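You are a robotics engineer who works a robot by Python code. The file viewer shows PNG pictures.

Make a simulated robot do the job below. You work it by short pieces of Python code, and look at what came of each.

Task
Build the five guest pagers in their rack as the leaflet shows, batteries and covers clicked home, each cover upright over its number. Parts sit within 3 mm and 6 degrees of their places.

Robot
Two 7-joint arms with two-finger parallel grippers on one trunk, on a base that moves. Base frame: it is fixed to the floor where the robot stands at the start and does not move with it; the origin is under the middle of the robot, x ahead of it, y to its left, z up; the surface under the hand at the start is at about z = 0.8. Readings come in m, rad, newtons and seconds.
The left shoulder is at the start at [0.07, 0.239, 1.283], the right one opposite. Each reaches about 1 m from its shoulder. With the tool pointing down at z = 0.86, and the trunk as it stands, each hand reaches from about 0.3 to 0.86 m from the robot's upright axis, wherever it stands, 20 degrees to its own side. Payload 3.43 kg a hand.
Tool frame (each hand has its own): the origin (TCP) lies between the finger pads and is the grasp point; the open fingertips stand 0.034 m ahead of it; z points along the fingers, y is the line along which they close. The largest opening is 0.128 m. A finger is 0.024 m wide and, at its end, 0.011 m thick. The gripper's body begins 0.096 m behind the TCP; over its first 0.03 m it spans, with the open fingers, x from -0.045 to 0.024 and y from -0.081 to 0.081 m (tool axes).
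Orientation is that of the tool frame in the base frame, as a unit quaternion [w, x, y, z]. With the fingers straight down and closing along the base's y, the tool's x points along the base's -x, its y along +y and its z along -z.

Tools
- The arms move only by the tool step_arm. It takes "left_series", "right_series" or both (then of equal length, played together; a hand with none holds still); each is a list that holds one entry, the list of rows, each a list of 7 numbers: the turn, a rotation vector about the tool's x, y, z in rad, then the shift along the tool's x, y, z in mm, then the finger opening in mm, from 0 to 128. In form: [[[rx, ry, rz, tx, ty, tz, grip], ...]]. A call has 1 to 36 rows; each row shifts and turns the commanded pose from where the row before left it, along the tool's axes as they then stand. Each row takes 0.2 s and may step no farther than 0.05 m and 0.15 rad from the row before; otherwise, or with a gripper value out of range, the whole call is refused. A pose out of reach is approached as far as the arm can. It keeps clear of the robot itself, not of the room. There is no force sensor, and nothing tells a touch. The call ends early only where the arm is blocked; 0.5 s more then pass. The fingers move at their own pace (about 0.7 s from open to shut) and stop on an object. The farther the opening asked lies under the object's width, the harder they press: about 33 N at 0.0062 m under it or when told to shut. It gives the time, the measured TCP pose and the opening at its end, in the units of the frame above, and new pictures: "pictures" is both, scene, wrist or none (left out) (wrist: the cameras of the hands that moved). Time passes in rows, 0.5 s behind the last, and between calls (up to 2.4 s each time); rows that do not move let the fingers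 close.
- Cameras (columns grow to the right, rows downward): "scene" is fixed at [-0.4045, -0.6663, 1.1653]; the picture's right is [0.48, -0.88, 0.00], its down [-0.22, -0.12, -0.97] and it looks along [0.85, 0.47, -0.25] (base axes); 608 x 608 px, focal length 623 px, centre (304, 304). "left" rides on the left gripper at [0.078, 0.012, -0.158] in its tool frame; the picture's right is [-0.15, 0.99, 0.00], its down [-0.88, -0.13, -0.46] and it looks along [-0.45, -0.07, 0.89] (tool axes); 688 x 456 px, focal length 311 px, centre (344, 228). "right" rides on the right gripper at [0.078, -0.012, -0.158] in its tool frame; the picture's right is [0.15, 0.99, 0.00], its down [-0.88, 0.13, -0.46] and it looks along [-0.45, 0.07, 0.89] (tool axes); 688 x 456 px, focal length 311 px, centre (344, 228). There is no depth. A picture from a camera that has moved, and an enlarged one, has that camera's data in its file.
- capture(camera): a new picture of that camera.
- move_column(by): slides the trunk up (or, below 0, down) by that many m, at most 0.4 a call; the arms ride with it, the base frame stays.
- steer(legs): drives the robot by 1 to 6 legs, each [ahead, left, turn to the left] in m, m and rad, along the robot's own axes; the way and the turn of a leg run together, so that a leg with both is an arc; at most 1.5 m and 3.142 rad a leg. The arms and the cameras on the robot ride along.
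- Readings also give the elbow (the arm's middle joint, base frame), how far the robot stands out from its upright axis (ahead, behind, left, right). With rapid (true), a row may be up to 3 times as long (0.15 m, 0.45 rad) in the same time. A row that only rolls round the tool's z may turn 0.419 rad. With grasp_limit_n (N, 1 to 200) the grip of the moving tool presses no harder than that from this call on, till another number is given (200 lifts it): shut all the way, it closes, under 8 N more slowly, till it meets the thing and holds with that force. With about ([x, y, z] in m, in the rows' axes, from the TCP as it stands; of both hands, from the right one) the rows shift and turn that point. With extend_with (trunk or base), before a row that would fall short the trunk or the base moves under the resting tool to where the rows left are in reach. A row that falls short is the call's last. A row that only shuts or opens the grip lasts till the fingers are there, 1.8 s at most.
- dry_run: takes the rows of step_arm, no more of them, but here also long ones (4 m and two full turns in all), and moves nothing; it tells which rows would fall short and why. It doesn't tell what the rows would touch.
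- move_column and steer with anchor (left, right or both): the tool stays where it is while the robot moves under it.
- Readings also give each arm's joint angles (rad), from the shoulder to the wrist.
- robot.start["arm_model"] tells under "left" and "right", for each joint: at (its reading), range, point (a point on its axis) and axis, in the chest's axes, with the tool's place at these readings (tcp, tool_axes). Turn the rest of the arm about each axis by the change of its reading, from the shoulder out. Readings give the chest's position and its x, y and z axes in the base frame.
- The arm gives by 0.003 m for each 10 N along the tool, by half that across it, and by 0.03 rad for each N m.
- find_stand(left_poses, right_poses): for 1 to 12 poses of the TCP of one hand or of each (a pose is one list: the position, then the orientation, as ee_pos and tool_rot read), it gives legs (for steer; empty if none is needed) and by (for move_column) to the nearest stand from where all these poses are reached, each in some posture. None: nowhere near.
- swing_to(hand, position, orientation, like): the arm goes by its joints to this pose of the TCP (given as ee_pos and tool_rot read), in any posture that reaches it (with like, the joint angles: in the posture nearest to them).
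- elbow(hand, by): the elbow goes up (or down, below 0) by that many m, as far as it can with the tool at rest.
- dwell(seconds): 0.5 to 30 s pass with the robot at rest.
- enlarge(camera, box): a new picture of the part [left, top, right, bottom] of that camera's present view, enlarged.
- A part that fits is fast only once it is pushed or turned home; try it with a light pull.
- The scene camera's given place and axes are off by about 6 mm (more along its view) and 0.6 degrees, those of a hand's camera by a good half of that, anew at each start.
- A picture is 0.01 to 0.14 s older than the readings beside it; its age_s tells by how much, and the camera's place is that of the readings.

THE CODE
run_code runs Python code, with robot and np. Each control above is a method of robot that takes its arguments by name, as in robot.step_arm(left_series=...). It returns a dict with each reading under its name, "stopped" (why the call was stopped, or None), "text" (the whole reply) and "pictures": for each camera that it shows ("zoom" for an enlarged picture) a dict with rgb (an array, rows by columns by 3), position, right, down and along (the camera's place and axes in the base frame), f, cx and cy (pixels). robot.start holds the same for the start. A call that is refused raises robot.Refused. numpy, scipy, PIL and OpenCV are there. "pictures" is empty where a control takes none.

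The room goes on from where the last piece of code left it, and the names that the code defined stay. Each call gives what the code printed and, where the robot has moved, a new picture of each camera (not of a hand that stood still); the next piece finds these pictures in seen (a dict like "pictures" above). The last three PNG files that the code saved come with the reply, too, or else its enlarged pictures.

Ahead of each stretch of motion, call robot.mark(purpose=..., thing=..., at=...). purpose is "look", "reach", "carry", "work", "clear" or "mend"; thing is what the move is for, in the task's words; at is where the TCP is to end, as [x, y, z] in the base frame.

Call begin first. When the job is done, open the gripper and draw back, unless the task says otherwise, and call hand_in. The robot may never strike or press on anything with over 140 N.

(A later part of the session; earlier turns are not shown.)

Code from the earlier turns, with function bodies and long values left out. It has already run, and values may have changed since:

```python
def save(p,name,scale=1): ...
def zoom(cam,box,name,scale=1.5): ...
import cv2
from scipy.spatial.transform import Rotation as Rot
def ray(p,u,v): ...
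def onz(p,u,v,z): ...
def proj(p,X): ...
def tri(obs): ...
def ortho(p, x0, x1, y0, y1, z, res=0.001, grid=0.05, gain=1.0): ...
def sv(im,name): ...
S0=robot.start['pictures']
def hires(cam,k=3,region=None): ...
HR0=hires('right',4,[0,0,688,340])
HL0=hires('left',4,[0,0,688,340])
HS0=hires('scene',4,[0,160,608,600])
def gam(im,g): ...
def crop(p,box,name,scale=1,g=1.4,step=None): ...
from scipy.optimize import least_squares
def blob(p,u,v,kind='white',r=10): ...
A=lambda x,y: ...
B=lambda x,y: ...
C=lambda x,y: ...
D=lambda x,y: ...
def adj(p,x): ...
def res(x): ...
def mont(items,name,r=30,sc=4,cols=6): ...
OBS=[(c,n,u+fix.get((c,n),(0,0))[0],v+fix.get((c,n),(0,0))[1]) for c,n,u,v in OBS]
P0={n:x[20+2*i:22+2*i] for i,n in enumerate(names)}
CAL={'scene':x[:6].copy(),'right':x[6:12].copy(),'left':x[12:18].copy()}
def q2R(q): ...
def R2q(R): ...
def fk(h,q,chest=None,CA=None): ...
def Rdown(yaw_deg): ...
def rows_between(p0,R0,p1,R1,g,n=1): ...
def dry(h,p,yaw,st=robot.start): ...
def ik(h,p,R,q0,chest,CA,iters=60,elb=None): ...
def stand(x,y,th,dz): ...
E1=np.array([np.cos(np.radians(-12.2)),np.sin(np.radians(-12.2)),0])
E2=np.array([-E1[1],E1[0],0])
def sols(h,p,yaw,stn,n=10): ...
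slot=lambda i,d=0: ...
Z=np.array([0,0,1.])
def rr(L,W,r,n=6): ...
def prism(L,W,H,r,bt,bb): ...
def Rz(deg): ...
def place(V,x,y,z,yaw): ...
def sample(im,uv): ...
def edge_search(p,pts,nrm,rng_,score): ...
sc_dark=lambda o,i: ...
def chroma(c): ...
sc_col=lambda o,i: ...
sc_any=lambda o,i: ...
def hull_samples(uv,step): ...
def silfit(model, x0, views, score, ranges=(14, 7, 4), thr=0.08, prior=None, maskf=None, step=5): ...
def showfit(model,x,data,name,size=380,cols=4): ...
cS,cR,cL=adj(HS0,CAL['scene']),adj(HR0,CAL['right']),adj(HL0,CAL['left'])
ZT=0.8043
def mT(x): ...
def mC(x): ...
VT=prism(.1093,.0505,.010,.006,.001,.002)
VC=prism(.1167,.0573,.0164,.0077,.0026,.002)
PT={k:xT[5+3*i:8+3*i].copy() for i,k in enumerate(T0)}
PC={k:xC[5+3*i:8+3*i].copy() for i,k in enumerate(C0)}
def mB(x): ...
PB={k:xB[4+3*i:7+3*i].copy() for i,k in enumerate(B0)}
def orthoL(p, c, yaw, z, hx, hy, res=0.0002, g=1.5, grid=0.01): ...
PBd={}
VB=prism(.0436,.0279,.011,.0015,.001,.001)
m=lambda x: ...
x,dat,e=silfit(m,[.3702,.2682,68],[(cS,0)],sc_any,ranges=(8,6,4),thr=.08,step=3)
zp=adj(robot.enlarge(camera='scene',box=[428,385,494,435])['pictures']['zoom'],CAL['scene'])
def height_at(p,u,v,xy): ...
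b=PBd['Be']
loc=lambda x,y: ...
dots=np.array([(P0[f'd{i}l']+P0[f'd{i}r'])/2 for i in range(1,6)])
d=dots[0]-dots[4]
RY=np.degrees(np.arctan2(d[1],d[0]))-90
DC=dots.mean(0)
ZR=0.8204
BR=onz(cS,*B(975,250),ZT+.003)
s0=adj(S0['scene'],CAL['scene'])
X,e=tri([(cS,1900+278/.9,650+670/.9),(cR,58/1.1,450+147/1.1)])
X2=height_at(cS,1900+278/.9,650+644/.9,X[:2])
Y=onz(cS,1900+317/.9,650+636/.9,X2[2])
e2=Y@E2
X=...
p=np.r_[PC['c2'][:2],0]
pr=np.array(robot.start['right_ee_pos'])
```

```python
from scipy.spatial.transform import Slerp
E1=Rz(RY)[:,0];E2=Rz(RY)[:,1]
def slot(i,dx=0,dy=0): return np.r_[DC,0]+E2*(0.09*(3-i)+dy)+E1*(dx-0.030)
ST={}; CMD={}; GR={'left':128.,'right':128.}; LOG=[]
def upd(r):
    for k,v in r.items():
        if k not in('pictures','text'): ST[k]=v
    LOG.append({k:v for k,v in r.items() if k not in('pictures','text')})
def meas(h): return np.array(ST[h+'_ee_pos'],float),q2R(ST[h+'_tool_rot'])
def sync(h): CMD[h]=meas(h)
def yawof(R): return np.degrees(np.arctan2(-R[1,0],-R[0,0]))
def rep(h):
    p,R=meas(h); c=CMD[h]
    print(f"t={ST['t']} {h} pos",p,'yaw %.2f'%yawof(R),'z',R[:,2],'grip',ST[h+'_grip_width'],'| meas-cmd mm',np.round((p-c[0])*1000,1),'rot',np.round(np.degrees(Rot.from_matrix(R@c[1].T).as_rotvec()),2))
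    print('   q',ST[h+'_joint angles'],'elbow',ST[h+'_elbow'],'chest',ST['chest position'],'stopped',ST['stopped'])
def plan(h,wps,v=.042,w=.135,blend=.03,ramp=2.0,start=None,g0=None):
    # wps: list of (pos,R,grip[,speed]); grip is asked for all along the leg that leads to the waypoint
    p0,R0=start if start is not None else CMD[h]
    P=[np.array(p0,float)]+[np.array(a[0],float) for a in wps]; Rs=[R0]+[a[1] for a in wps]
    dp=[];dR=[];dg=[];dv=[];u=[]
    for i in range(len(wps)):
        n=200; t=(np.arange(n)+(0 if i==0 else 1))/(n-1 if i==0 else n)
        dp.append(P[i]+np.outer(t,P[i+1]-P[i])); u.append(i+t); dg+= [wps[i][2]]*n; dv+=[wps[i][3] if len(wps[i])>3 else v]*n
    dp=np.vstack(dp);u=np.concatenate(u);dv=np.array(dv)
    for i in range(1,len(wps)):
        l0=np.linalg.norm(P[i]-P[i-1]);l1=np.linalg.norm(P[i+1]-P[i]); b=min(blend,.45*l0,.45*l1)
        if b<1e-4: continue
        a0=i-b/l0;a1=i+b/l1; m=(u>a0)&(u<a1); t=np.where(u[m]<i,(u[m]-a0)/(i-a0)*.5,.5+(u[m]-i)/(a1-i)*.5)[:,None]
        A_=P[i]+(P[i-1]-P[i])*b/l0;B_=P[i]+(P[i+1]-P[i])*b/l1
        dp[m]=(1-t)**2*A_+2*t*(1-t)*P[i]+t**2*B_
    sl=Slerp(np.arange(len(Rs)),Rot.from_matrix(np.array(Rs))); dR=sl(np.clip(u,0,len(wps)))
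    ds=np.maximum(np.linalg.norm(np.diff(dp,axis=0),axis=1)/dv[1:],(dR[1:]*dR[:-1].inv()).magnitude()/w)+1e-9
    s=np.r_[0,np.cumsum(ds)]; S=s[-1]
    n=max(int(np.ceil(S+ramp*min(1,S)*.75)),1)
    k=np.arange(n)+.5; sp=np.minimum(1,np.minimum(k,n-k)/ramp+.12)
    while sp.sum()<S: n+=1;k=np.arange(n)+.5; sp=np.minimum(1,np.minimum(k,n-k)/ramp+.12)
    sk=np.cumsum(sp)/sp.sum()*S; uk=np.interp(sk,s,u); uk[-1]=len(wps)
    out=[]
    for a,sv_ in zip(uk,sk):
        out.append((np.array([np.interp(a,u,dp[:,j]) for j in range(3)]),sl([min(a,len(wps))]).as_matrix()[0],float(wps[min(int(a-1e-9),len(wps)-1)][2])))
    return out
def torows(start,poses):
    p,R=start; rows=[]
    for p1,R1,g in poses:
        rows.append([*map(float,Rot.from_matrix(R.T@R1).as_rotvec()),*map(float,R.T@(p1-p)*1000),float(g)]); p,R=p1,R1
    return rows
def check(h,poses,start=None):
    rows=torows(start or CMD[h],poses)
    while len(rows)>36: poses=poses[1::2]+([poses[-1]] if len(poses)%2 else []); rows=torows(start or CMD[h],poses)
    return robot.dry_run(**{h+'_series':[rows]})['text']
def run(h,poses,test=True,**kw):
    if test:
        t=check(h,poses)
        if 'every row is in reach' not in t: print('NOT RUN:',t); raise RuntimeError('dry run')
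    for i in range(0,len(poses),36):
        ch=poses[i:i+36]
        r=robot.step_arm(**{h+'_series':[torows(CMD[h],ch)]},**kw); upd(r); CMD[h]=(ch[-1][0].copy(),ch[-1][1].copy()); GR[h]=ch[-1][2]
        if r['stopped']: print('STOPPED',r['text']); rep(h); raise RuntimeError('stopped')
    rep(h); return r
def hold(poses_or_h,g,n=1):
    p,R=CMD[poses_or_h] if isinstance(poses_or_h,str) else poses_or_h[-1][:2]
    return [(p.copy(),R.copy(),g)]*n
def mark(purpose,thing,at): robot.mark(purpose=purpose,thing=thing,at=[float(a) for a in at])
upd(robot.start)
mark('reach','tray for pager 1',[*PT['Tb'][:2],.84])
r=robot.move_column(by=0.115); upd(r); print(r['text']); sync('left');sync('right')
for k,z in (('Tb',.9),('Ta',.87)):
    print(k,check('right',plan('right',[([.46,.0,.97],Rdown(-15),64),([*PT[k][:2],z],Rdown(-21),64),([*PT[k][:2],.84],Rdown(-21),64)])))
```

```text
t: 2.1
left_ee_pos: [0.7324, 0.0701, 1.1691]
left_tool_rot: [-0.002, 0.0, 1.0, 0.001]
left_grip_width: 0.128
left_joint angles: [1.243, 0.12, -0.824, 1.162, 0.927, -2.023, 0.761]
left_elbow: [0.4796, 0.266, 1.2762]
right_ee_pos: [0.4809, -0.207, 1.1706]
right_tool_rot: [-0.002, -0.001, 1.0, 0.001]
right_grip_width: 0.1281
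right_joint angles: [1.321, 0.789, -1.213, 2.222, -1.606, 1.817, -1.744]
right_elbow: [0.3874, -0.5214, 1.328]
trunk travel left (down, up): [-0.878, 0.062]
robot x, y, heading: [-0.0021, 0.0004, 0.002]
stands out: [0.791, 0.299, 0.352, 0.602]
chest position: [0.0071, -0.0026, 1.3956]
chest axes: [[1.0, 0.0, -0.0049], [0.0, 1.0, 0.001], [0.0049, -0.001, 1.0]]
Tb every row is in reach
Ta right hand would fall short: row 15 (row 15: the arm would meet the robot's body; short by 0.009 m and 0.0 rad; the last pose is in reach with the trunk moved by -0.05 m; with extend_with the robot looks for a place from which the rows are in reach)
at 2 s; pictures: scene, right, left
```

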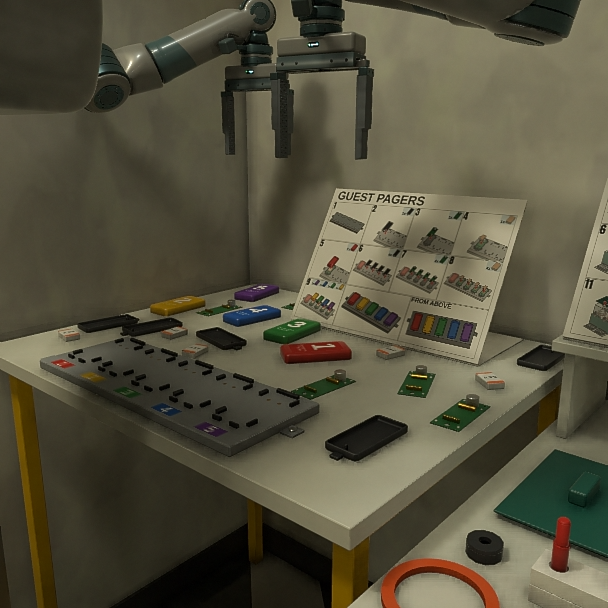

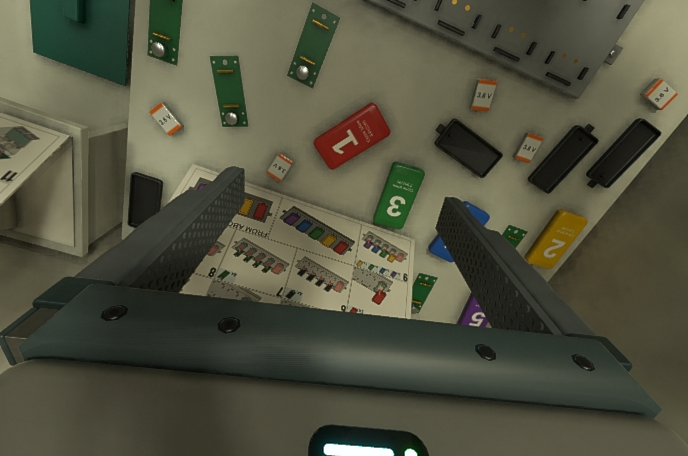

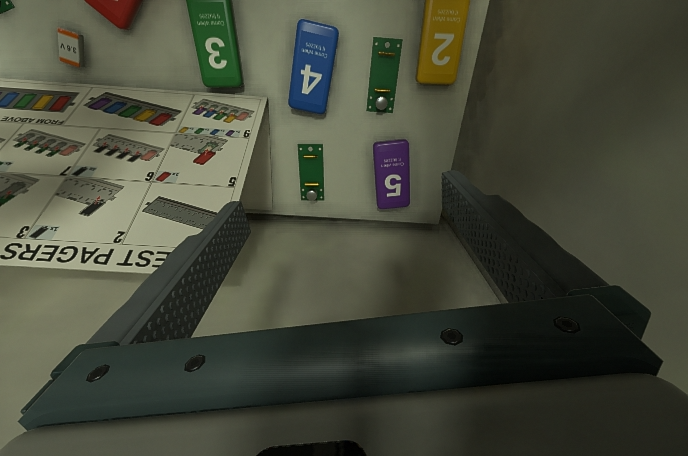

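```python
HR1=hires('right',4,[0,0,688,340]); HL1=hires('left',4,[0,0,688,340])
VIEWS=[HS0,HR0,HL0]; OB=[({'S':0,'R':1,'L':2}[c],n,u,v) for c,n,u,v in OBS]
ZP=0.8067
P3={n:np.r_[P0[n],ZR if n[0]=='d' else ZP] for n in P0}
def blob2(p,X,kind,size):
    uv=proj(p,X); d=(X-p['position'])@p['along']; r=int(np.clip(size*p['f']/d*1.3+4,6,120))
    H,W=p['rgb'].shape[:2]
    if d<=0 or not(r<uv[0]<W-r and r<uv[1]<H-r): return None
    x0,y0=int(uv[0]-r),int(uv[1]-r); w=p['rgb'][y0:y0+2*r+1,x0:x0+2*r+1].astype(float)
    if w.sum(-1).min()==0: return None
    s=w[...,0] if kind=='white' else w[...,0]-w[...,2]
    s=cv2.GaussianBlur(s,(0,0),.8); lo=np.percentile(s,30)
    q=r//2; hi=np.percentile(s[r-q:r+q+1,r-q:r+q+1],97)
    if hi-lo<(25 if kind=='white' else 18): return None
    n,lab,stt,cen=cv2.connectedComponentsWithStats((s>(lo+hi)/2).astype('uint8'))
    e=[proj(p,X+size*np.array(a))-uv for a in([1,0,0],[0,1,0])]; area=abs(e[0][0]*e[1][1]-e[0][1]*e[1][0])*(1 if kind=='white' else np.pi/4)
    best=None
    for i in range(1,n):
        l,t,ww,hh,a=stt[i]
        if l==0 or t==0 or l+ww>=2*r+1 or t+hh>=2*r+1 or not(.7<a/area<1.7): continue
        dd=np.hypot(*(cen[i]-r))
        if best is None or dd<best[0]: best=(dd,cen[i]+[x0+.5,y0+.5])
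    return None if best is None else best[1]
def addview(H,only=None,show=None):
    VIEWS.append(H); vi=len(VIEWS)-1; c=adj(H,CAL[H['cam']]); it=[]
    for n,X in P3.items():
        if only is not None and not only(n): continue
        uv=blob2(c,X,'gold' if n[0]=='d' else 'white',.006 if n[0]=='d' else .003)
        if uv is not None: OB.append((vi,n,*uv)); it.append((c,*uv,n))
    if show and it: mont(it,show,r=25,sc=2,cols=12)
    return [a[3] for a in it]
print(addview(HR1,show='a.png')); print(addview(HL1,show='b.png'))
def BA():
    global ZR,ZP,VX
    nm=sorted({o[1] for o in OB}); ix={n:i for i,n in enumerate(nm)}; nv=len(VIEWS); ci={'scene':0,'right':1,'left':2}
    grp=[[o for o in OB if o[0]==v] for v in range(nv)]
    G=[(np.array([ix[o[1]] for o in g],int),np.array([o[2:] for o in g])) for g in grp]
    isd=np.array([n[0]=='d' for n in nm])
    def f(x):
        P=np.c_[x[20+6*nv:].reshape(-1,2),np.where(isd,x[19],x[18])]; r=[]
        for v,H in enumerate(VIEWS):
            if len(G[v][0])==0: continue
            k=ci[H['cam']]; c=adj(H,x[6*k:6*k+6]+x[20+6*v:26+6*v]); r.append(((proj(c,P[G[v][0]])-G[v][1])/(.15*H['k'])).ravel())
        sig=np.r_[.004,.004,.007,[.006]*3,[.002]*3,[.004]*3,[.002]*3,[.004]*3]
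        sv_=np.concatenate([[1e-5]*6 if H['cam']=='scene' else [.0005]*3+[.0012]*3 for H in VIEWS])
        return np.r_[np.concatenate(r),x[:18]/sig,x[20:20+6*nv]/sv_]
    x0=np.r_[CAL['scene'],CAL['right'],CAL['left'],ZP,ZR,np.zeros(6*nv),np.concatenate([P3[n][:2] for n in nm])]
    s=least_squares(f,x0,x_scale=1e-3,loss='soft_l1',f_scale=2); x=s.x
    for k,i in ci.items(): CAL[k]=x[6*i:6*i+6].copy()
    ZP,ZR=x[18:20]; VX=x[20:20+6*nv].reshape(-1,6)
    for n in nm: P3[n]=np.r_[x[20+6*nv+2*ix[n]:22+6*nv+2*ix[n]],ZR if n[0]=='d' else ZP]
    sd=np.sqrt(np.diag(np.linalg.inv(s.jac.T@s.jac)))
    print('cal',x[:18].reshape(3,6)*1000,'\nZP,ZR',x[18:20],'sd',sd[18:20],'max',np.abs(s.fun).max(),'cost',s.cost,len(s.fun))
BA(); print(VX*1000)
crop(HL1,[1500,700,2300,1368],'c.png',1.3,1.6,100)
```

```text
['DFL', 'DFR', 'DML', 'DMR', 'DNL', 'DNR', 'aML', 'aNL', 'aNR', 'bNL', 'bNR', 'cFL', 'cFR', 'cML', 'cMR', 'cNL', 'cNR', 'd1l', 'd1r', 'd2l', 'd2r', 'd3l', 'eFL', 'eFR', 'eML', 'eMR']
['DFL', 'aFL', 'aFR', 'aML', 'aMR', 'aNL', 'aNR', 'bFL', 'bFR', 'bML', 'bMR', 'bNL', 'bNR']
cal [[-1.3496  0.5966  4.9966  2.8127  3.5537 -0.2191]
 [-0.5046  1.6592  0.0852 -5.0914  2.0862 -0.4327]
 [-0.3789 -1.6921 -0.3899  0.0174 -2.4166 -0.6865]] 
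ZP,ZR [0.8091 0.8225] sd [0.0021 0.002 ] max 1.2728471399908383 cost 11.22469612805007 248
[[-0.      0.      0.      0.      0.     -0.    ]
 [-0.1151 -0.2982  0.3699 -0.1315  0.7653  0.1397]
 [-0.4232 -0.5854 -0.3309  1.3163 -0.9072 -0.5721]
 [ 0.0834  0.4127 -0.3634 -0.2568 -0.5622 -0.1788]
 [ 0.3935  0.4466  0.3029 -1.314   0.6645  0.5058]]
at 2 s; pictures: a.png, b.png, c.png
```

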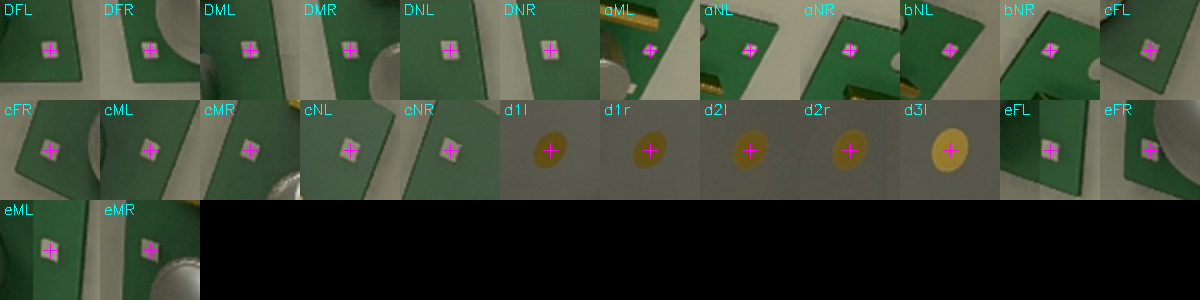

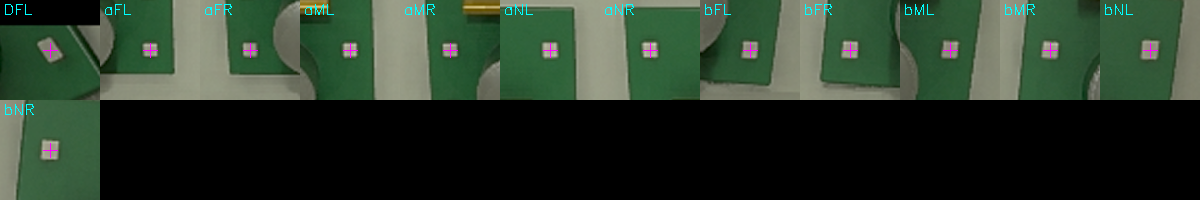

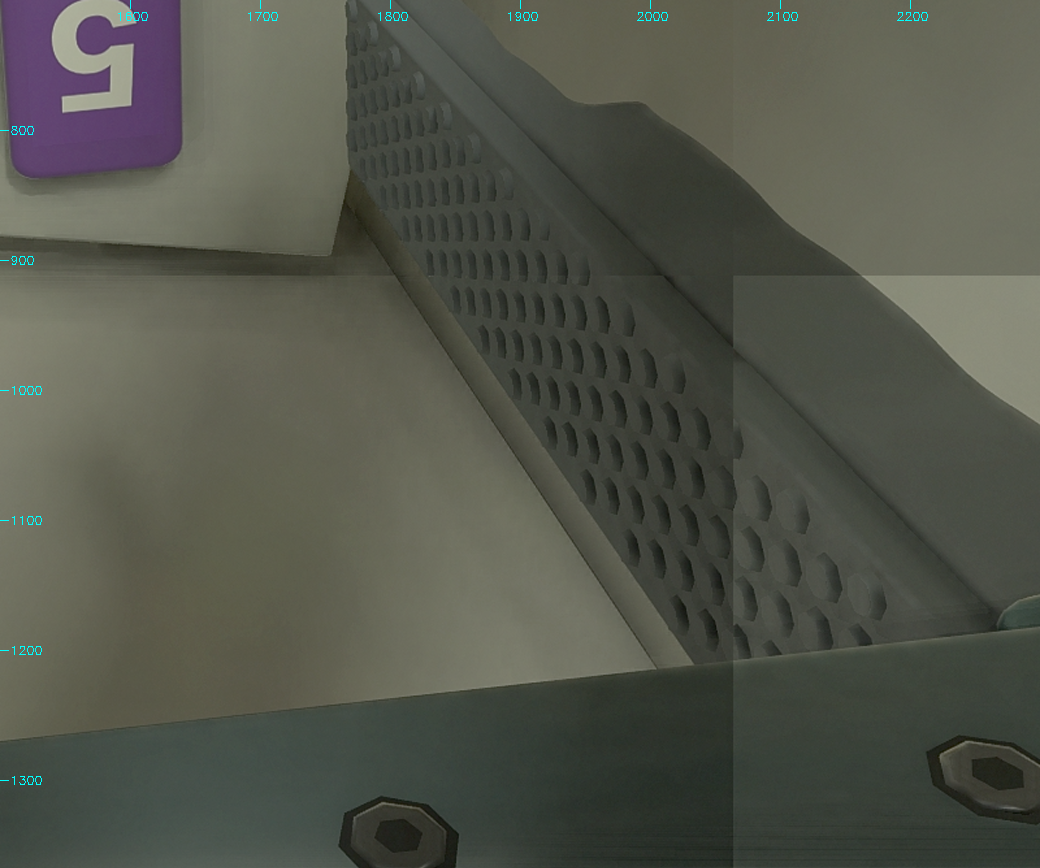

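```python
import inspect
def BA(verbose=True):
    global ZR,ZP,VX
    nm=sorted({o[1] for o in OB}); ix={n:i for i,n in enumerate(nm)}; nv=len(VIEWS); ci={'scene':0,'right':1,'left':2}
    grp=[[o for o in OB if o[0]==v] for v in range(nv)]
    G=[(np.array([ix[o[1]] for o in g],int),np.array([o[2:] for o in g])) for g in grp]
    isd=np.array([n[0]=='d' for n in nm])
    dist=[('d1l','d5l',.36),('d1r','d5r',.36)]+[(b+'N'+s,b+'F'+s,.086) for b in 'abcDe' for s in 'LR']
    def f(x):
        P=np.c_[x[20+6*nv:].reshape(-1,2),np.where(isd,x[19],x[18])]; r=[]
        for v,H in enumerate(VIEWS):
            if len(G[v][0])==0: continue
            k=ci[H['cam']]; c=adj(H,x[6*k:6*k+6]+x[20+6*v:26+6*v]); r.append(((proj(c,P[G[v][0]])-G[v][1])/(.15*H['k'])).ravel())
        r.append([(np.linalg.norm(P[ix[a]]-P[ix[b]])-d)/.0001 for a,b,d in dist])
        sig=np.r_[.004,.004,.007,[.006]*3,[.002]*3,[.004]*3,[.002]*3,[.004]*3]
        sv_=np.concatenate([[1e-5]*6 if H['cam']=='scene' else [.0005]*3+[.0012]*3 for H in VIEWS])
        return np.r_[np.concatenate(r),x[:18]/sig,x[20:20+6*nv]/sv_]
    x0=np.r_[CAL['scene'],CAL['right'],CAL['left'],ZP,ZR,np.zeros(6*nv),np.concatenate([P3[n][:2] for n in nm])]
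    s=least_squares(f,x0,x_scale=1e-3,loss='soft_l1',f_scale=2); x=s.x
    for k,i in ci.items(): CAL[k]=x[6*i:6*i+6].copy()
    ZP,ZR=x[18:20]; VX=x[20:20+6*nv].reshape(-1,6)
    for n in nm: P3[n]=np.r_[x[20+6*nv+2*ix[n]:22+6*nv+2*ix[n]],ZR if n[0]=='d' else ZP]
    sd=np.sqrt(np.diag(np.linalg.inv(s.jac.T@s.jac)))
    print('cal',x[:18].reshape(3,6)*1000,'\nZP,ZR',x[18:20],'sd',sd[18:20],'max',np.abs(s.fun).max(),'cost',s.cost,len(s.fun))
BA()
zp=robot.enlarge(camera='scene',box=[130,408,330,608])['pictures']['zoom']; crop(zp,[0,0,608,608],'a.png',1.6,3,50); zpc=adj(zp,CAL['scene'])
```

```text
cal [[-0.9986  2.8532 -2.492   2.6593  3.9726 -0.0875]
 [-1.3502  1.5883 -0.381  -4.4539  1.6707 -0.2199]
 [ 0.9758 -1.1686 -0.1287 -1.2936 -3.0566 -0.7802]] 
ZP,ZR [0.806  0.8195] sd [0.0014 0.0015] max 1.483941259366647 cost 14.119537592659508 260
at 2 s; pictures: a.png
```

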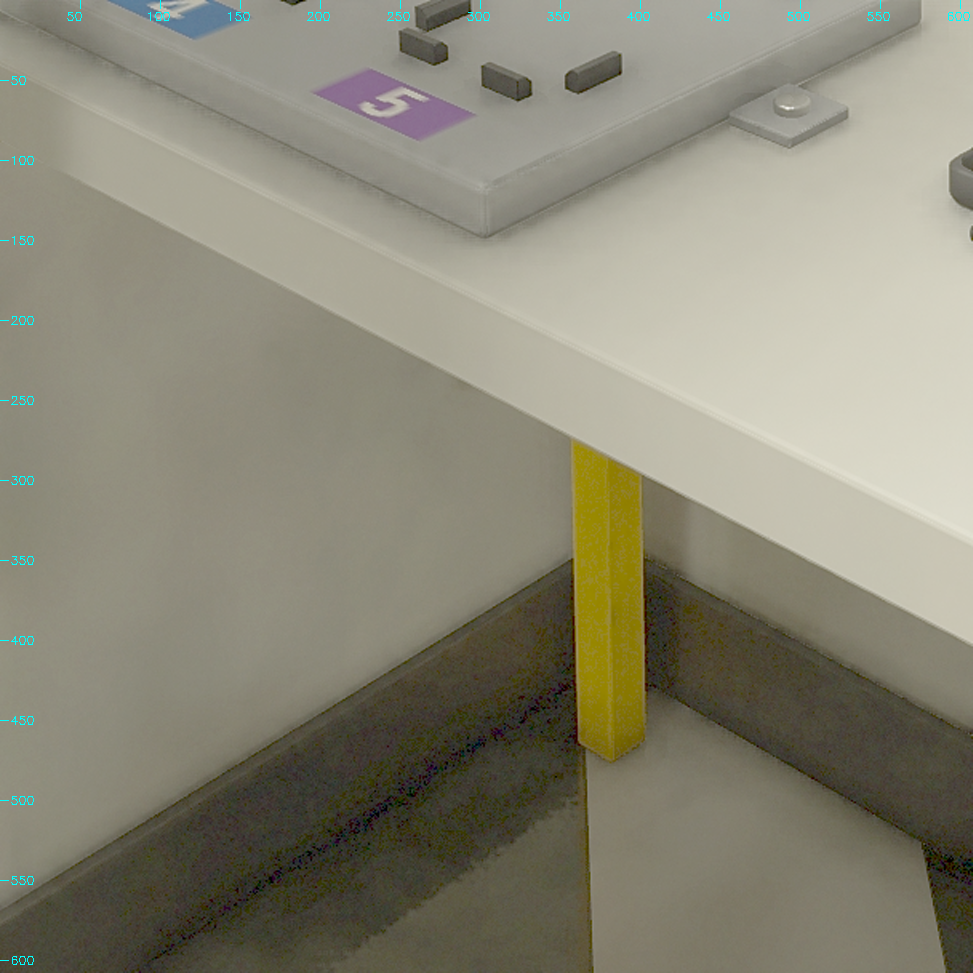

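```python
for nm,uv in [('left skirting foot',(560,690)),('left skirting foot',(160,955)),('back skirting foot',(700,712)),('back',(920,842)),('leg',(612,762))]:
    X=onz(zpc,uv[0]/1.6,uv[1]/1.6,0); print(nm,X,X@E1,X@E2)
def refresh():
    global ZT,DC,RY,E1,E2,cS,cR,cL
    ZT=ZP-.0024; dots=np.array([(P3[f'd{i}l']+P3[f'd{i}r'])[:2]/2 for i in range(1,6)]); d=dots[0]-dots[4]
    RY=np.degrees(np.arctan2(d[1],d[0]))-90; DC=dots.mean(0); E1=Rz(RY)[:,0];E2=Rz(RY)[:,1]
    cS,cR,cL=adj(HS0,CAL['scene']),adj(HR0,CAL['right']),adj(HL0,CAL['left'])
    for k,n in (('Ba','a'),('Bb','b'),('Bc','c'),('Bd','D'),('Be','e')):
        N=(P3[n+'NL']+P3[n+'NR'])[:2]/2; F=(P3[n+'FL']+P3[n+'FR'])[:2]/2; PBd[k]=np.r_[N+(F-N)*42/86,np.degrees(np.arctan2(*(F-N)[::-1]))]
    print('ZT',ZT,'ZR',ZR,'RY',RY,'DC',DC)
refresh()
cR1=adj(HR1,CAL['right'])
for k in PT:
    m=lambda x:[place(VT,x[0],x[1],ZT+.0004,x[2])]
    PT[k],dat,e=silfit(m,PT[k],[(cS,0)]+([(cR1,0)] if k!='Td' else []),sc_dark,thr=.2); print(k,PT[k],e)
for k in PB:
    m=lambda x:[place(VB,x[0],x[1],ZT,x[2])]
    PB[k],dat,e=silfit(m,PB[k],[(cS,0),(cR1,0)],sc_any,ranges=(6,4),thr=.08,step=3); print(k,PB[k],e)
def rel(pose,other,V):
    return (place(V,other[0],other[1],0,other[2])-[pose[0],pose[1],0])@Rz(pose[2])
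for nm,o,V in (('bat2',PB['bat2'],VB),('Ta',PT['Ta'],VT)):
    L=rel(PT['Tb'],o,V); print(nm,L.min(0),L.max(0), L[np.abs(L[:,1]).argmin()])
g=np.r_[PT['Tb'][:2],0]
poses=plan('right',[([.47,.02,.99],Rdown(-15),64),(g+Z*.90,Rdown(PT['Tb'][2]),64),(g+Z*.875,Rdown(PT['Tb'][2]),64)],blend=.06)
print(len(poses)); r=run('right',poses)
```

```text
left skirting foot [0.9111 0.2526 0.    ] 0.8367932766377992 0.44006817053627273
left skirting foot [0.6212 0.3144 0.    ] 0.5404071151074962 0.43899042435525204
back skirting foot [0.9342 0.1673 0.    ] 0.8774683248435767 0.36157412301044983
back [ 0.896  -0.0011  0.    ] 0.8759079008868637 0.18888161409282211
leg [0.8702 0.1886 0.    ] 0.8104604178250877 0.3688002937844045
ZT 0.803594228024219 ZR 0.8195184037388152 RY -12.266138298507428 DC [ 0.3065 -0.0738]
Ta [  0.4636   0.2627 159.7599] 0.09250969754164698
Tb [  0.4883   0.1666 -21.9717] 0.18241750994220657
Tc [ 0.4929  0.0042 65.6973] 0.3705974054877824
Td [  0.2528  -0.3956 -14.436 ] 0.18942565912968773
Te [  0.6718  -0.5402 167.9404] 0.3797823114806622
batL [ 0.3689  0.2667 67.3289] 0.35889541405004655
bat2 [ 0.4763  0.1003 -8.5404] 0.40666619846861174
bat3 [ 0.4103 -0.0012  2.5233] 0.4195315675963759
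bat4 [  0.5697  -0.3044 -27.022 ] 0.5340053182216554
bat5 [ 0.5168 -0.485  39.8222] 0.6560505210139397
bat2 [-0.0105 -0.0843  0.    ] [ 0.0378 -0.0476  0.011 ] [ 0.0306 -0.0476  0.001 ]
Ta [-0.114   0.0532  0.    ] [-0.0036  0.1066  0.01  ] [-0.1067  0.0532  0.002 ]
14
t=6.3 right pos [0.4888 0.1671 0.8734] yaw -22.26 z [ 0.0047 -0.007  -1.    ] grip 0.0642 | meas-cmd mm [ 0.5  0.5 -1.6] rot [-0.4  -0.27 -0.29]
   q [0.991, -0.106, -1.606, 1.326, -2.15, 1.471, -1.279] elbow [0.4227, -0.1626, 1.1656] chest [0.0061, 0.0004, 1.3971] stopped None
at 6 s; pictures: scene, right
```

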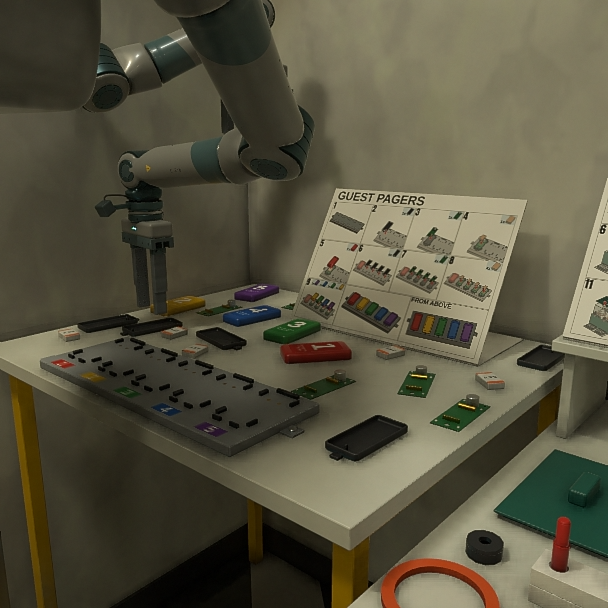

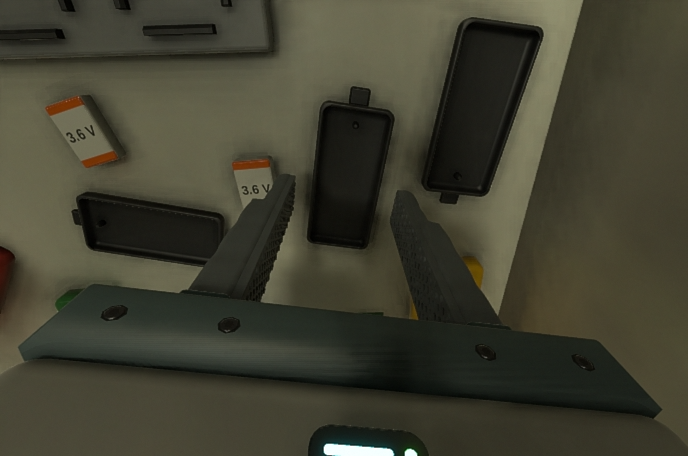

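```python
def snap(cam,box,k=None):
    p=robot.enlarge(camera=cam,box=[float(b) for b in box])['pictures']['zoom']; p=dict(p); p['cam']=cam; p['k']=p['f']/(622.9 if cam=='scene' else 311.4); p['rgb']=np.asarray(p['rgb']).astype('uint8'); return p
def cal(p): return adj(p,CAL[p['cam']])
H=hires('right',4,[172,0,515,340]); HR2=H; c=cal(H)
m=lambda x:[place(VT,x[0],x[1],x[3],x[2])]
x,dat,e=silfit(m,np.r_[PT['Tb'],ZT+.0004],[(c,0)],sc_dark,ranges=(20,10,5),thr=.2); print(x,e,PT['Tb']); showfit(m,x,dat,'c.png',500)
p,R=meas('right')
uv=proj(adj(S0['scene'],CAL['scene']),p+R@[0,0,.02]); zs=snap('scene',[uv[0]-45,uv[1]-45,uv[0]+45,uv[1]+45]); crop(zs,[0,0,608,608],'a.png',1.6,1.8,50)
t1=crop(H,[1050,660,1250,880],None,3,1.8,20);t2=crop(H,[1500,720,1700,940],None,3,1.8,20)
t3=crop(HR1,[840,630,1040,850],None,3,1.8,20);t4=crop(HR1,[1680,750,1880,970],None,3,1.8,20)
sv(np.vstack([np.hstack([t1,t2]),np.hstack([t3,t4])]),'b.png')
```

```text
[  0.4896   0.1672 -22.0444   0.8053] 0.45915412200355255 [  0.4883   0.1666 -21.9717]
at 6 s; pictures: c.png, a.png, b.png
```

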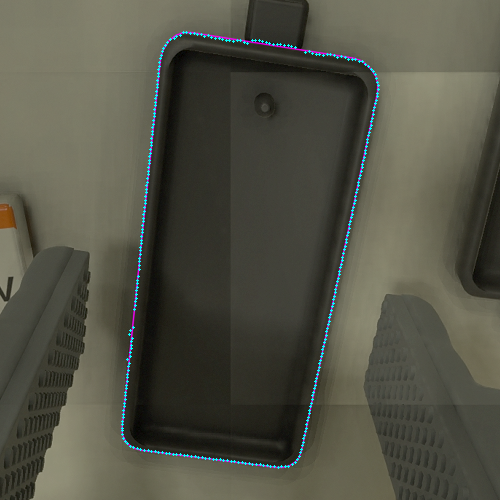

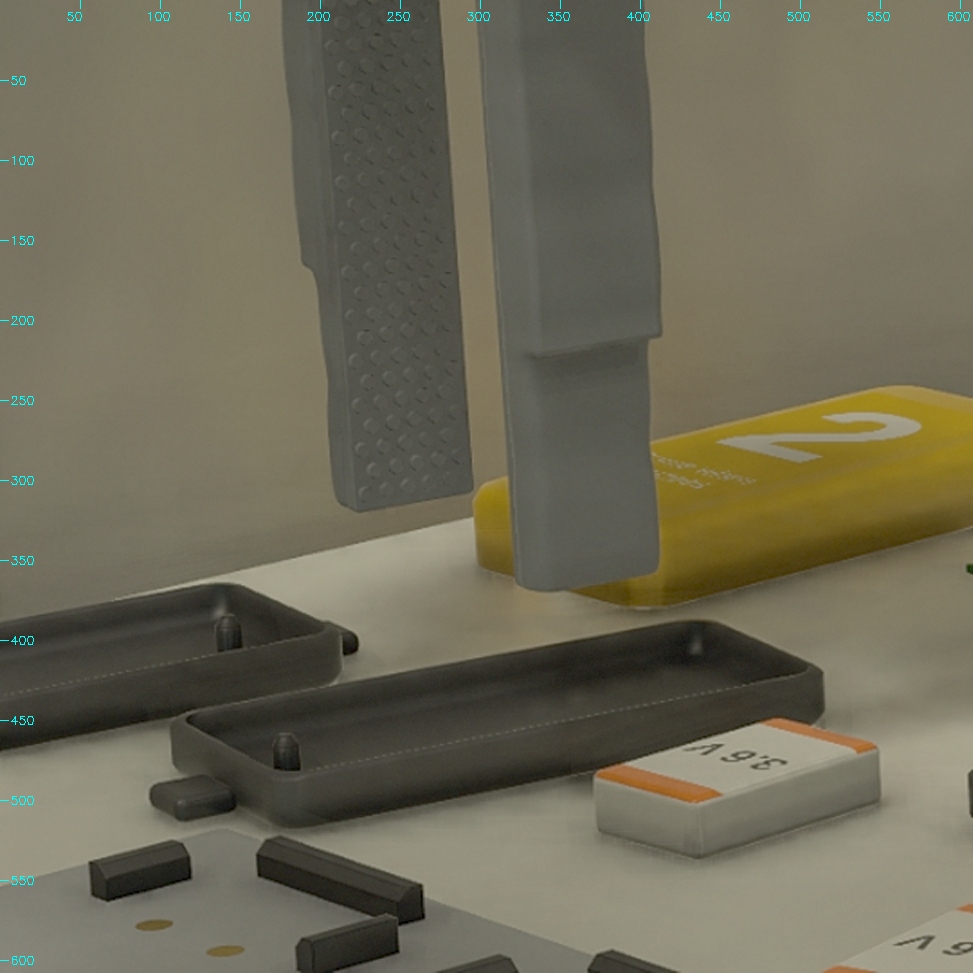

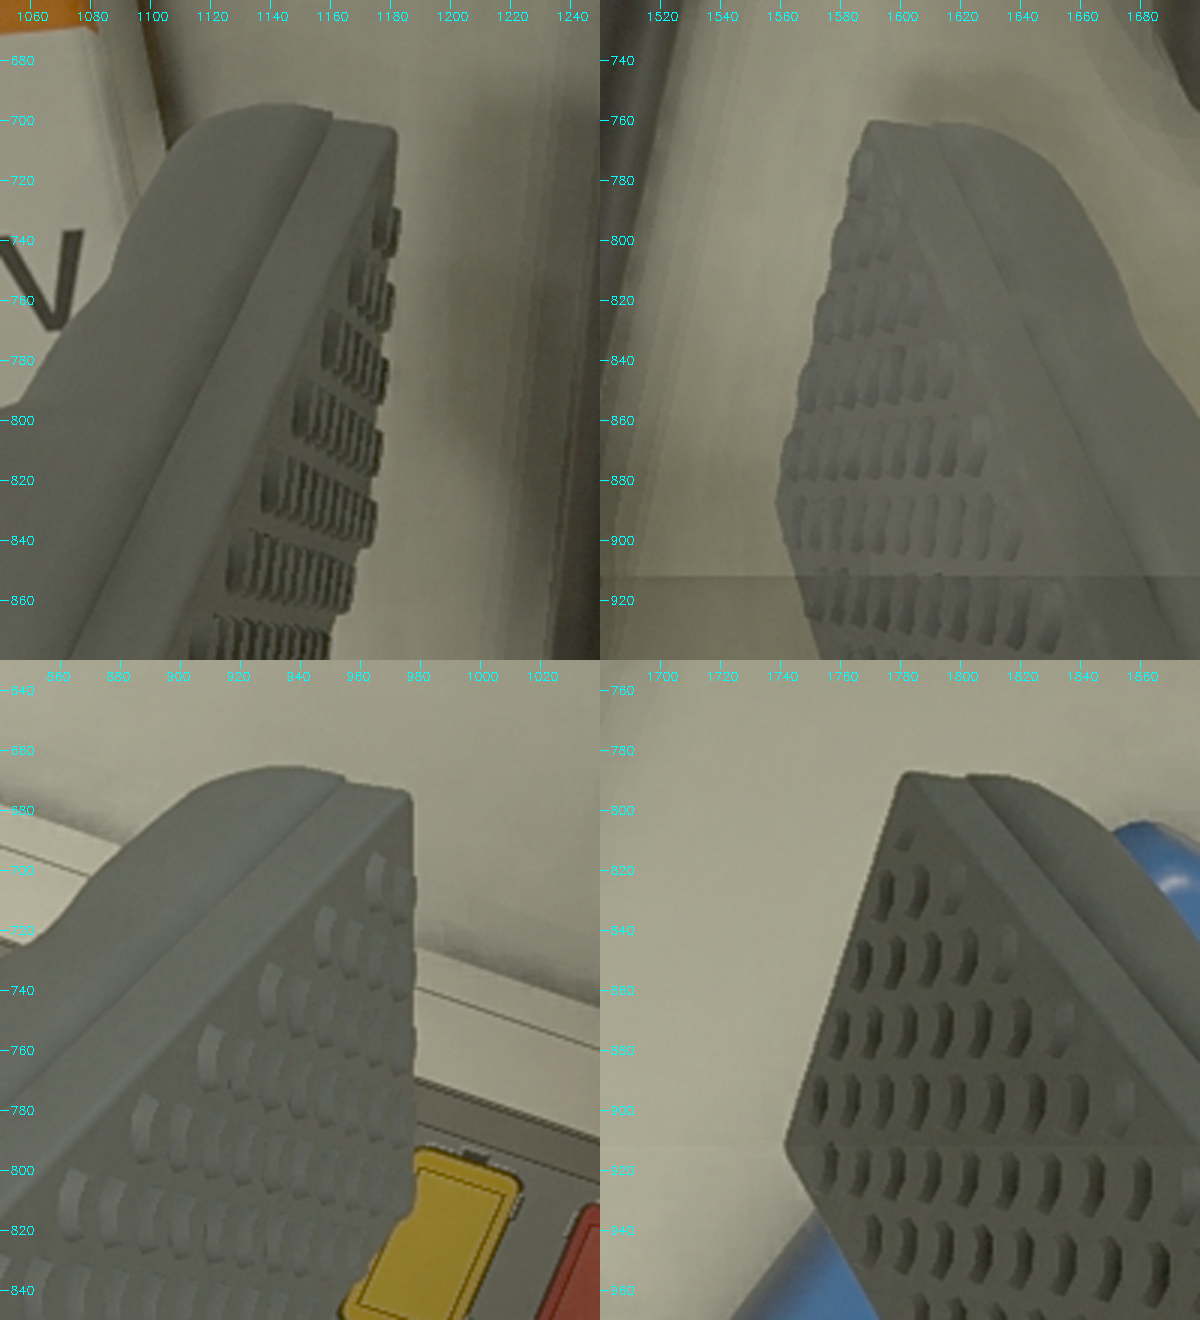

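```python
def camR(p): 
    R=np.array([p['right'],p['down'],p['along']]).T; U,_,Vt=np.linalg.svd(R); return U@Vt
def mountR(s):
    return (Rot.from_euler('z',0).as_matrix())
NOM={'right':(np.array([.078,-.012,-.158]),np.array([[.1461,.9893,0],[-.8813,.1302,-.4542],[-.4494,.0664,.8909]]).T),
     'left':(np.array([.078,.012,-.158]),np.array([[-.1461,.9893,0],[-.8813,-.1302,-.4542],[-.4494,-.0664,.8909]]).T)}
def toolcam(h,p):
    t,R=NOM[h]; q=dict(p); q['position']=t; q['right'],q['down'],q['along']=R.T; return adj(q,CAL[h])
def toolpose(h,p):
    t,R=NOM[h]; Rt=camR(p)@R.T; U,_,Vt=np.linalg.svd(Rt); Rt=U@Vt; return np.array(p['position'])-Rt@t,Rt
print(toolpose('right',HR2),meas('right'))
tc=toolcam('right',HR2)
for nm,a,b,sg in (('near -y',(1183,702),(978,673),-1),('near +y',(1588,759),(1781,787),1),('far +y',(1558,888),(1741,913),1)):
    t2=dict(tc); t2['position']=tc['position']-np.array([0,sg*.03195,0])
    print(nm,tri([(tc,*a),(t2,*b)]))
p,R=meas('right'); zc=cal(zs); cc=cal(HR2)
for nm,a,b in (('near +y',(1588,759),(357/1.6,512/1.6)),('far +y',(1558,888),(473/1.6,490/1.6))):
    X,e=tri([(cc,*a),(zc,*b)]); pt,Rt=toolpose('right',HR2); print(nm,X,e,'tool',Rt.T@(X-pt),R.T@(X-p))
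```

```text
(array([0.4901, 0.1668, 0.8754]), array([[-0.9261,  0.3773,  0.0058],
       [ 0.3772,  0.9261, -0.0052],
       [-0.0073, -0.0027, -1.    ]])) (array([0.4888, 0.1671, 0.8734]), array([[-0.9255,  0.3788,  0.0047],
       [ 0.3788,  0.9255, -0.007 ],
       [-0.007 , -0.0047, -1.    ]]))
near -y (array([ 0.0123, -0.0341,  0.0306]), [np.float64(3.650662123357975e-06), np.float64(3.6506621233515995e-06)])
near +y (array([0.0128, 0.0309, 0.0292]), [np.float64(5.136517126495174e-05), np.float64(5.136517126496753e-05)])
far +y (array([-0.0108,  0.0312,  0.03  ]), [np.float64(3.701003759714776e-05), np.float64(3.701003759715603e-05)])
near +y [0.4906 0.2004 0.8441] [np.float64(0.0002858114310610679), np.float64(0.0002858114310609735)] tool [0.0124 0.0314 0.0312] [0.0111 0.0316 0.0291]
far +y [0.5122 0.1917 0.8445] [np.float64(0.0003360316699524788), np.float64(0.0003360316699525665)] tool [-0.0109  0.0315  0.031 ] [-0.0121  0.0318  0.0288]
at 6 s; pictures: none, as the robot has not moved
```

```python
t3=crop(HL1,[860,770,1060,990],None,3,1.8,20);t4=crop(HL1,[1700,640,1900,860],None,3,1.8,20)
sv(np.hstack([t3,t4]),'b.png')
print(addview(HR2))
```

```text
[]
at 6 s; pictures: b.png
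```

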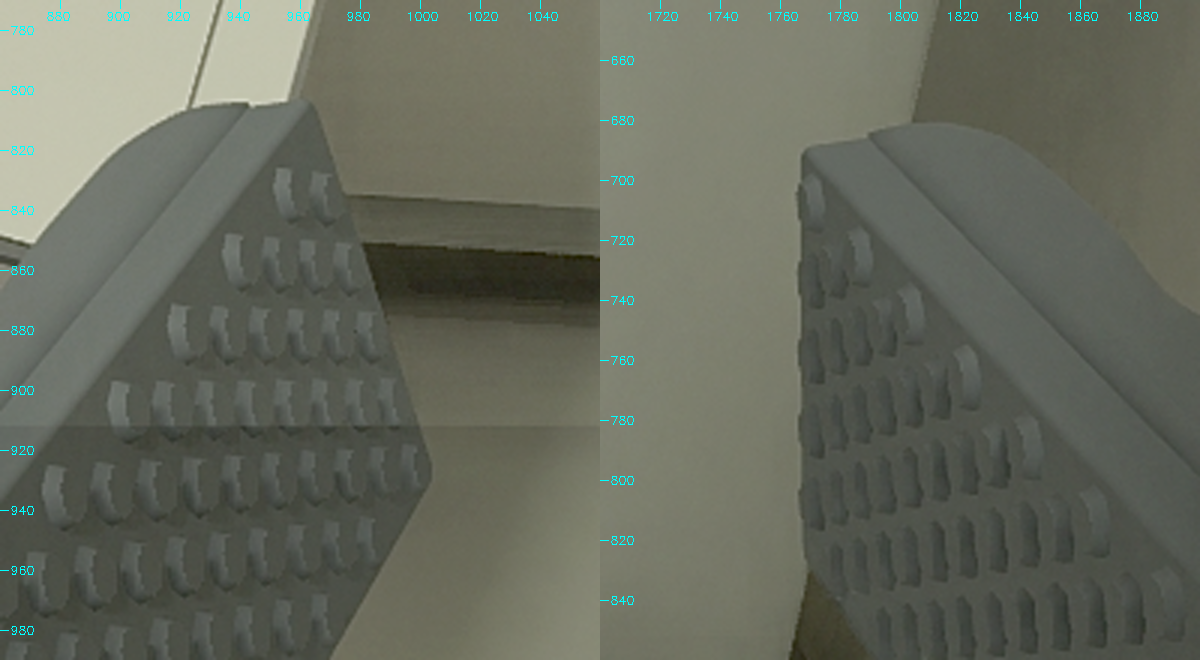

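```python
FOB=[('right',1,-1,.0642,1183,702),('right',1,1,.0642,1588,759),('right',-1,1,.0642,1558,888),('right',1,-1,.1281,978,673),('right',1,1,.1281,1781,787),('right',-1,1,.1281,1741,913),
     ('left',1,-1,.128,964,803),('left',-1,-1,.128,1004.5,928),('left',1,1,.128,1767.5,689)]
SF=[(zs,HR2,1,1,.0642,357/1.6,512/1.6),(zs,HR2,-1,1,.0642,473/1.6,490/1.6)]
FX=np.array([.0118,.0005,.031])
def BA(verbose=True):
    global ZR,ZP,VX,FX
    nm=sorted({o[1] for o in OB}); ix={n:i for i,n in enumerate(nm)}; nv=len(VIEWS); ci={'scene':0,'right':1,'left':2}
    grp=[[o for o in OB if o[0]==v] for v in range(nv)]
    G=[(np.array([ix[o[1]] for o in g],int),np.array([o[2:] for o in g])) for g in grp]
    isd=np.array([n[0]=='d' for n in nm])
    dist=[('d1l','d5l',.36),('d1r','d5r',.36)]+[(b+'N'+s,b+'F'+s,.086) for b in 'abcDe' for s in 'LR']
    def f(x):
        fx=x[-3:]; P=np.c_[x[20+6*nv:-3].reshape(-1,2),np.where(isd,x[19],x[18])]; r=[]
        for v,H in enumerate(VIEWS):
            if len(G[v][0])==0: continue
            k=ci[H['cam']]; c=adj(H,x[6*k:6*k+6]+x[20+6*v:26+6*v]); r.append(((proj(c,P[G[v][0]])-G[v][1])/(.15*H['k'])).ravel())
        r.append([(np.linalg.norm(P[ix[a]]-P[ix[b]])-d)/.0001 for a,b,d in dist])
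        tcs={}
        for h in('right','left'):
            t,R=NOM[h]; k=ci[h]; tcs[h]=adj(dict(position=t,right=R[:,0],down=R[:,1],along=R[:,2],f=1245.6,cx=1376,cy=912),x[6*k:6*k+6])
        for h,sx,sy,w,u,v in FOB: r.append((proj(tcs[h],[sx*fx[0],sy*(w/2+fx[1]),fx[2]])-[u,v])/1.5)
        for zs_,H,sx,sy,w,u,v in SF:
            pt,Rt=toolpose(H['cam'],H); r.append((proj(adj(zs_,x[:6]),pt+Rt@[sx*fx[0],sy*(w/2+fx[1]),fx[2]])-[u,v])/5)
        r.append((fx-[.0118,.0005,.032])/[.0005,.0003,.002])
        sig=np.r_[.004,.004,.007,[.006]*3,[.002]*3,[.004]*3,[.002]*3,[.004]*3]
        sv_=np.concatenate([[1e-5]*6 if H['cam']=='scene' else [.0007]*3+[.0012]*3 for H in VIEWS])
        return np.r_[np.concatenate(r),x[:18]/sig,x[20:20+6*nv]/sv_]
    x0=np.r_[CAL['scene'],CAL['right'],CAL['left'],ZP,ZR,np.zeros(6*nv),np.concatenate([P3[n][:2] for n in nm]),FX]
    s=least_squares(f,x0,x_scale=1e-3,loss='soft_l1',f_scale=2); x=s.x
    for k,i in ci.items(): CAL[k]=x[6*i:6*i+6].copy()
    ZP,ZR=x[18:20]; VX=x[20:20+6*nv].reshape(-1,6); FX=x[-3:]
    for n in nm: P3[n]=np.r_[x[20+6*nv+2*ix[n]:22+6*nv+2*ix[n]],ZR if n[0]=='d' else ZP]
    sd=np.sqrt(np.diag(np.linalg.inv(s.jac.T@s.jac)))
    print('cal',x[:18].reshape(3,6)*1000,'\nZP,ZR',x[18:20],'sd',sd[18:20],'FX',FX,'max',np.abs(s.fun).max(),'cost',s.cost,len(s.fun))
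BA(); refresh()
def refit_all():
    cR1=cal(HR1); cL1=cal(HL1)
    for k in PT:
        m=lambda x:[place(VT,x[0],x[1],ZT+.0004,x[2])]
        PT[k],dat,e=silfit(m,PT[k],[(cS,0)]+([(cR1,0)] if k!='Td' else []),sc_dark,thr=.2)
    for k in PB:
        m=lambda x:[place(VB,x[0],x[1],ZT,x[2])]
        PB[k],dat,e=silfit(m,PB[k],[(cS,0),(cR1,0)],sc_any,ranges=(8,6,4),thr=.08,step=3)
    for k in PC:
        m=lambda x:[place(VC,x[0],x[1],ZT,x[2])]
        PC[k],dat,e=silfit(m,PC[k],[(cS,0),(cR1 if k=='c1' else cL1,0)],sc_col,ranges=(10,6,4),thr=.08)
    print(PT,PB,PC,PBd)
refit_all()
m=lambda x:[place(VT,x[0],x[1],x[3],x[2])]
x,dat,e=silfit(m,np.r_[PT['Tb'],ZT+.0004],[(cal(HR2),0)],sc_dark,ranges=(20,10,5),thr=.2); print(x,e,PT['Tb'])
pt,Rt=toolpose('right',HR2); print('tray bottom centre in tool',Rt.T@(np.r_[x[0],x[1],x[3]]-pt))
tcp,Rf,_,_=fk('right',ST['right_joint angles'],np.array(ST['chest position']),np.array(ST['chest axes']).T); print(tcp,pt,meas('right')[0],CMD['right'][0])
```

```text
cal [[-2.3632  2.9084 -1.0998  2.664   4.8665  0.1488]
 [-0.0321  2.0832  0.4499 -4.409   1.2504  0.3702]
 [ 1.4268  0.191   0.8976 -0.7498 -2.6748  0.3511]] 
ZP,ZR [0.8056 0.8191] sd [0.0012 0.0013] FX [0.0117 0.0006 0.0311] max 1.6885328275170768 cost 13.28803886881381 291
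ZT 0.8031881766135605 ZR 0.8191111202420986 RY -12.320918127474073 DC [ 0.3075 -0.0726]
{'Ta': array([  0.4645,   0.2638, 159.7162]), 'Tb': array([  0.4891,   0.1678, -22.0095]), 'Tc': array([ 0.4936,  0.0055, 65.6574]), 'Td': array([  0.2536,  -0.3944, -14.4888]), 'Te': array([  0.6722,  -0.539 , 167.9096])} {'batL': array([ 0.3699,  0.2679, 67.4658]), 'bat2': array([ 0.4771,  0.1015, -8.6614]), 'bat3': array([0.4111, 0.0001, 2.3653]), 'bat4': array([  0.5708,  -0.3035, -27.0721]), 'bat5': array([ 0.5172, -0.4836, 39.9213])} {'c1': array([  0.5022,  -0.1904, -49.7007]), 'c2': array([  0.6357,   0.2242, -10.4436]), 'c3': array([ 0.5926, -0.0937, -7.4226]), 'c4': array([  0.6475,   0.035 , -20.1112]), 'c5': array([ 0.8263,  0.1386, -2.2002])} {'Ba': array([ 0.8054,  0.0026, -8.7812]), 'Bb': array([  0.6741,   0.1396, -12.517 ]), 'Bc': array([  0.3862,  -0.2666, -16.7513]), 'Bd': array([ 0.4655, -0.3872,  9.0036]), 'Be': array([  0.3858,  -0.4764, -10.3192])}
[  0.4907   0.1682 -22.0851   0.8047] 0.4552508756492881 [  0.4891   0.1678 -22.0095]
tray bottom centre in tool [0.0005 0.0017 0.0707]
[0.4853 0.1664 0.8761] [0.4901 0.1668 0.8754] [0.4888 0.1671 0.8734] [0.4883 0.1666 0.875 ]
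at 6 s; pictures: none, as the robot has not moved
```

```python
p,R=CMD['right']; g=p+R@[.0005,.0017,0]; g[2]=.838
poses=plan('right',[(g,R,64,.02)]); poses+=hold(poses,40,1)
r=run('right',poses)
assert .046<ST['right_grip_width']<.053
GZ=.838-ZT
tgt=slot(1)+Z*(ZR+GZ+.014)
mark('carry','tray for pager 1',slot(1)+Z*(ZR+GZ))
poses=plan('right',[(g+Z*.045,R,40,.03),(tgt+Z*.015,Rdown(RY),40),(tgt,Rdown(RY),40,.02)])
r=run('right',poses)
H=hires('right',4,[172,0,515,340]); crop(H,[688,0,2064,1368],'a.png',.9,1.8)
```

```text
t=7.9 right pos [0.4886 0.1685 0.8382] yaw -22.26 z [ 0.0047 -0.007  -1.    ] grip 0.05 | meas-cmd mm [0.1 0.1 0.2] rot [-0.4  -0.27 -0.29]
   q [0.942, -0.127, -1.62, 1.236, -2.185, 1.417, -1.325] elbow [0.4095, -0.1534, 1.1482] chest [0.0067, 0.0009, 1.3961] stopped None
t=10.0 right pos [0.3171 0.1095 0.8677] yaw -12.52 z [ 0.0018 -0.0022 -1.    ] grip 0.0496 | meas-cmd mm [ 0.5 -0.1 -0.2] rot [-0.13 -0.1  -0.19]
   q [0.871, 0.023, -1.759, 1.859, -2.302, 1.607, -1.033] elbow [0.3926, -0.2187, 1.118] chest [0.007, 0.0003, 1.397] stopped None
at 10 s; pictures: scene, right, a.png
```

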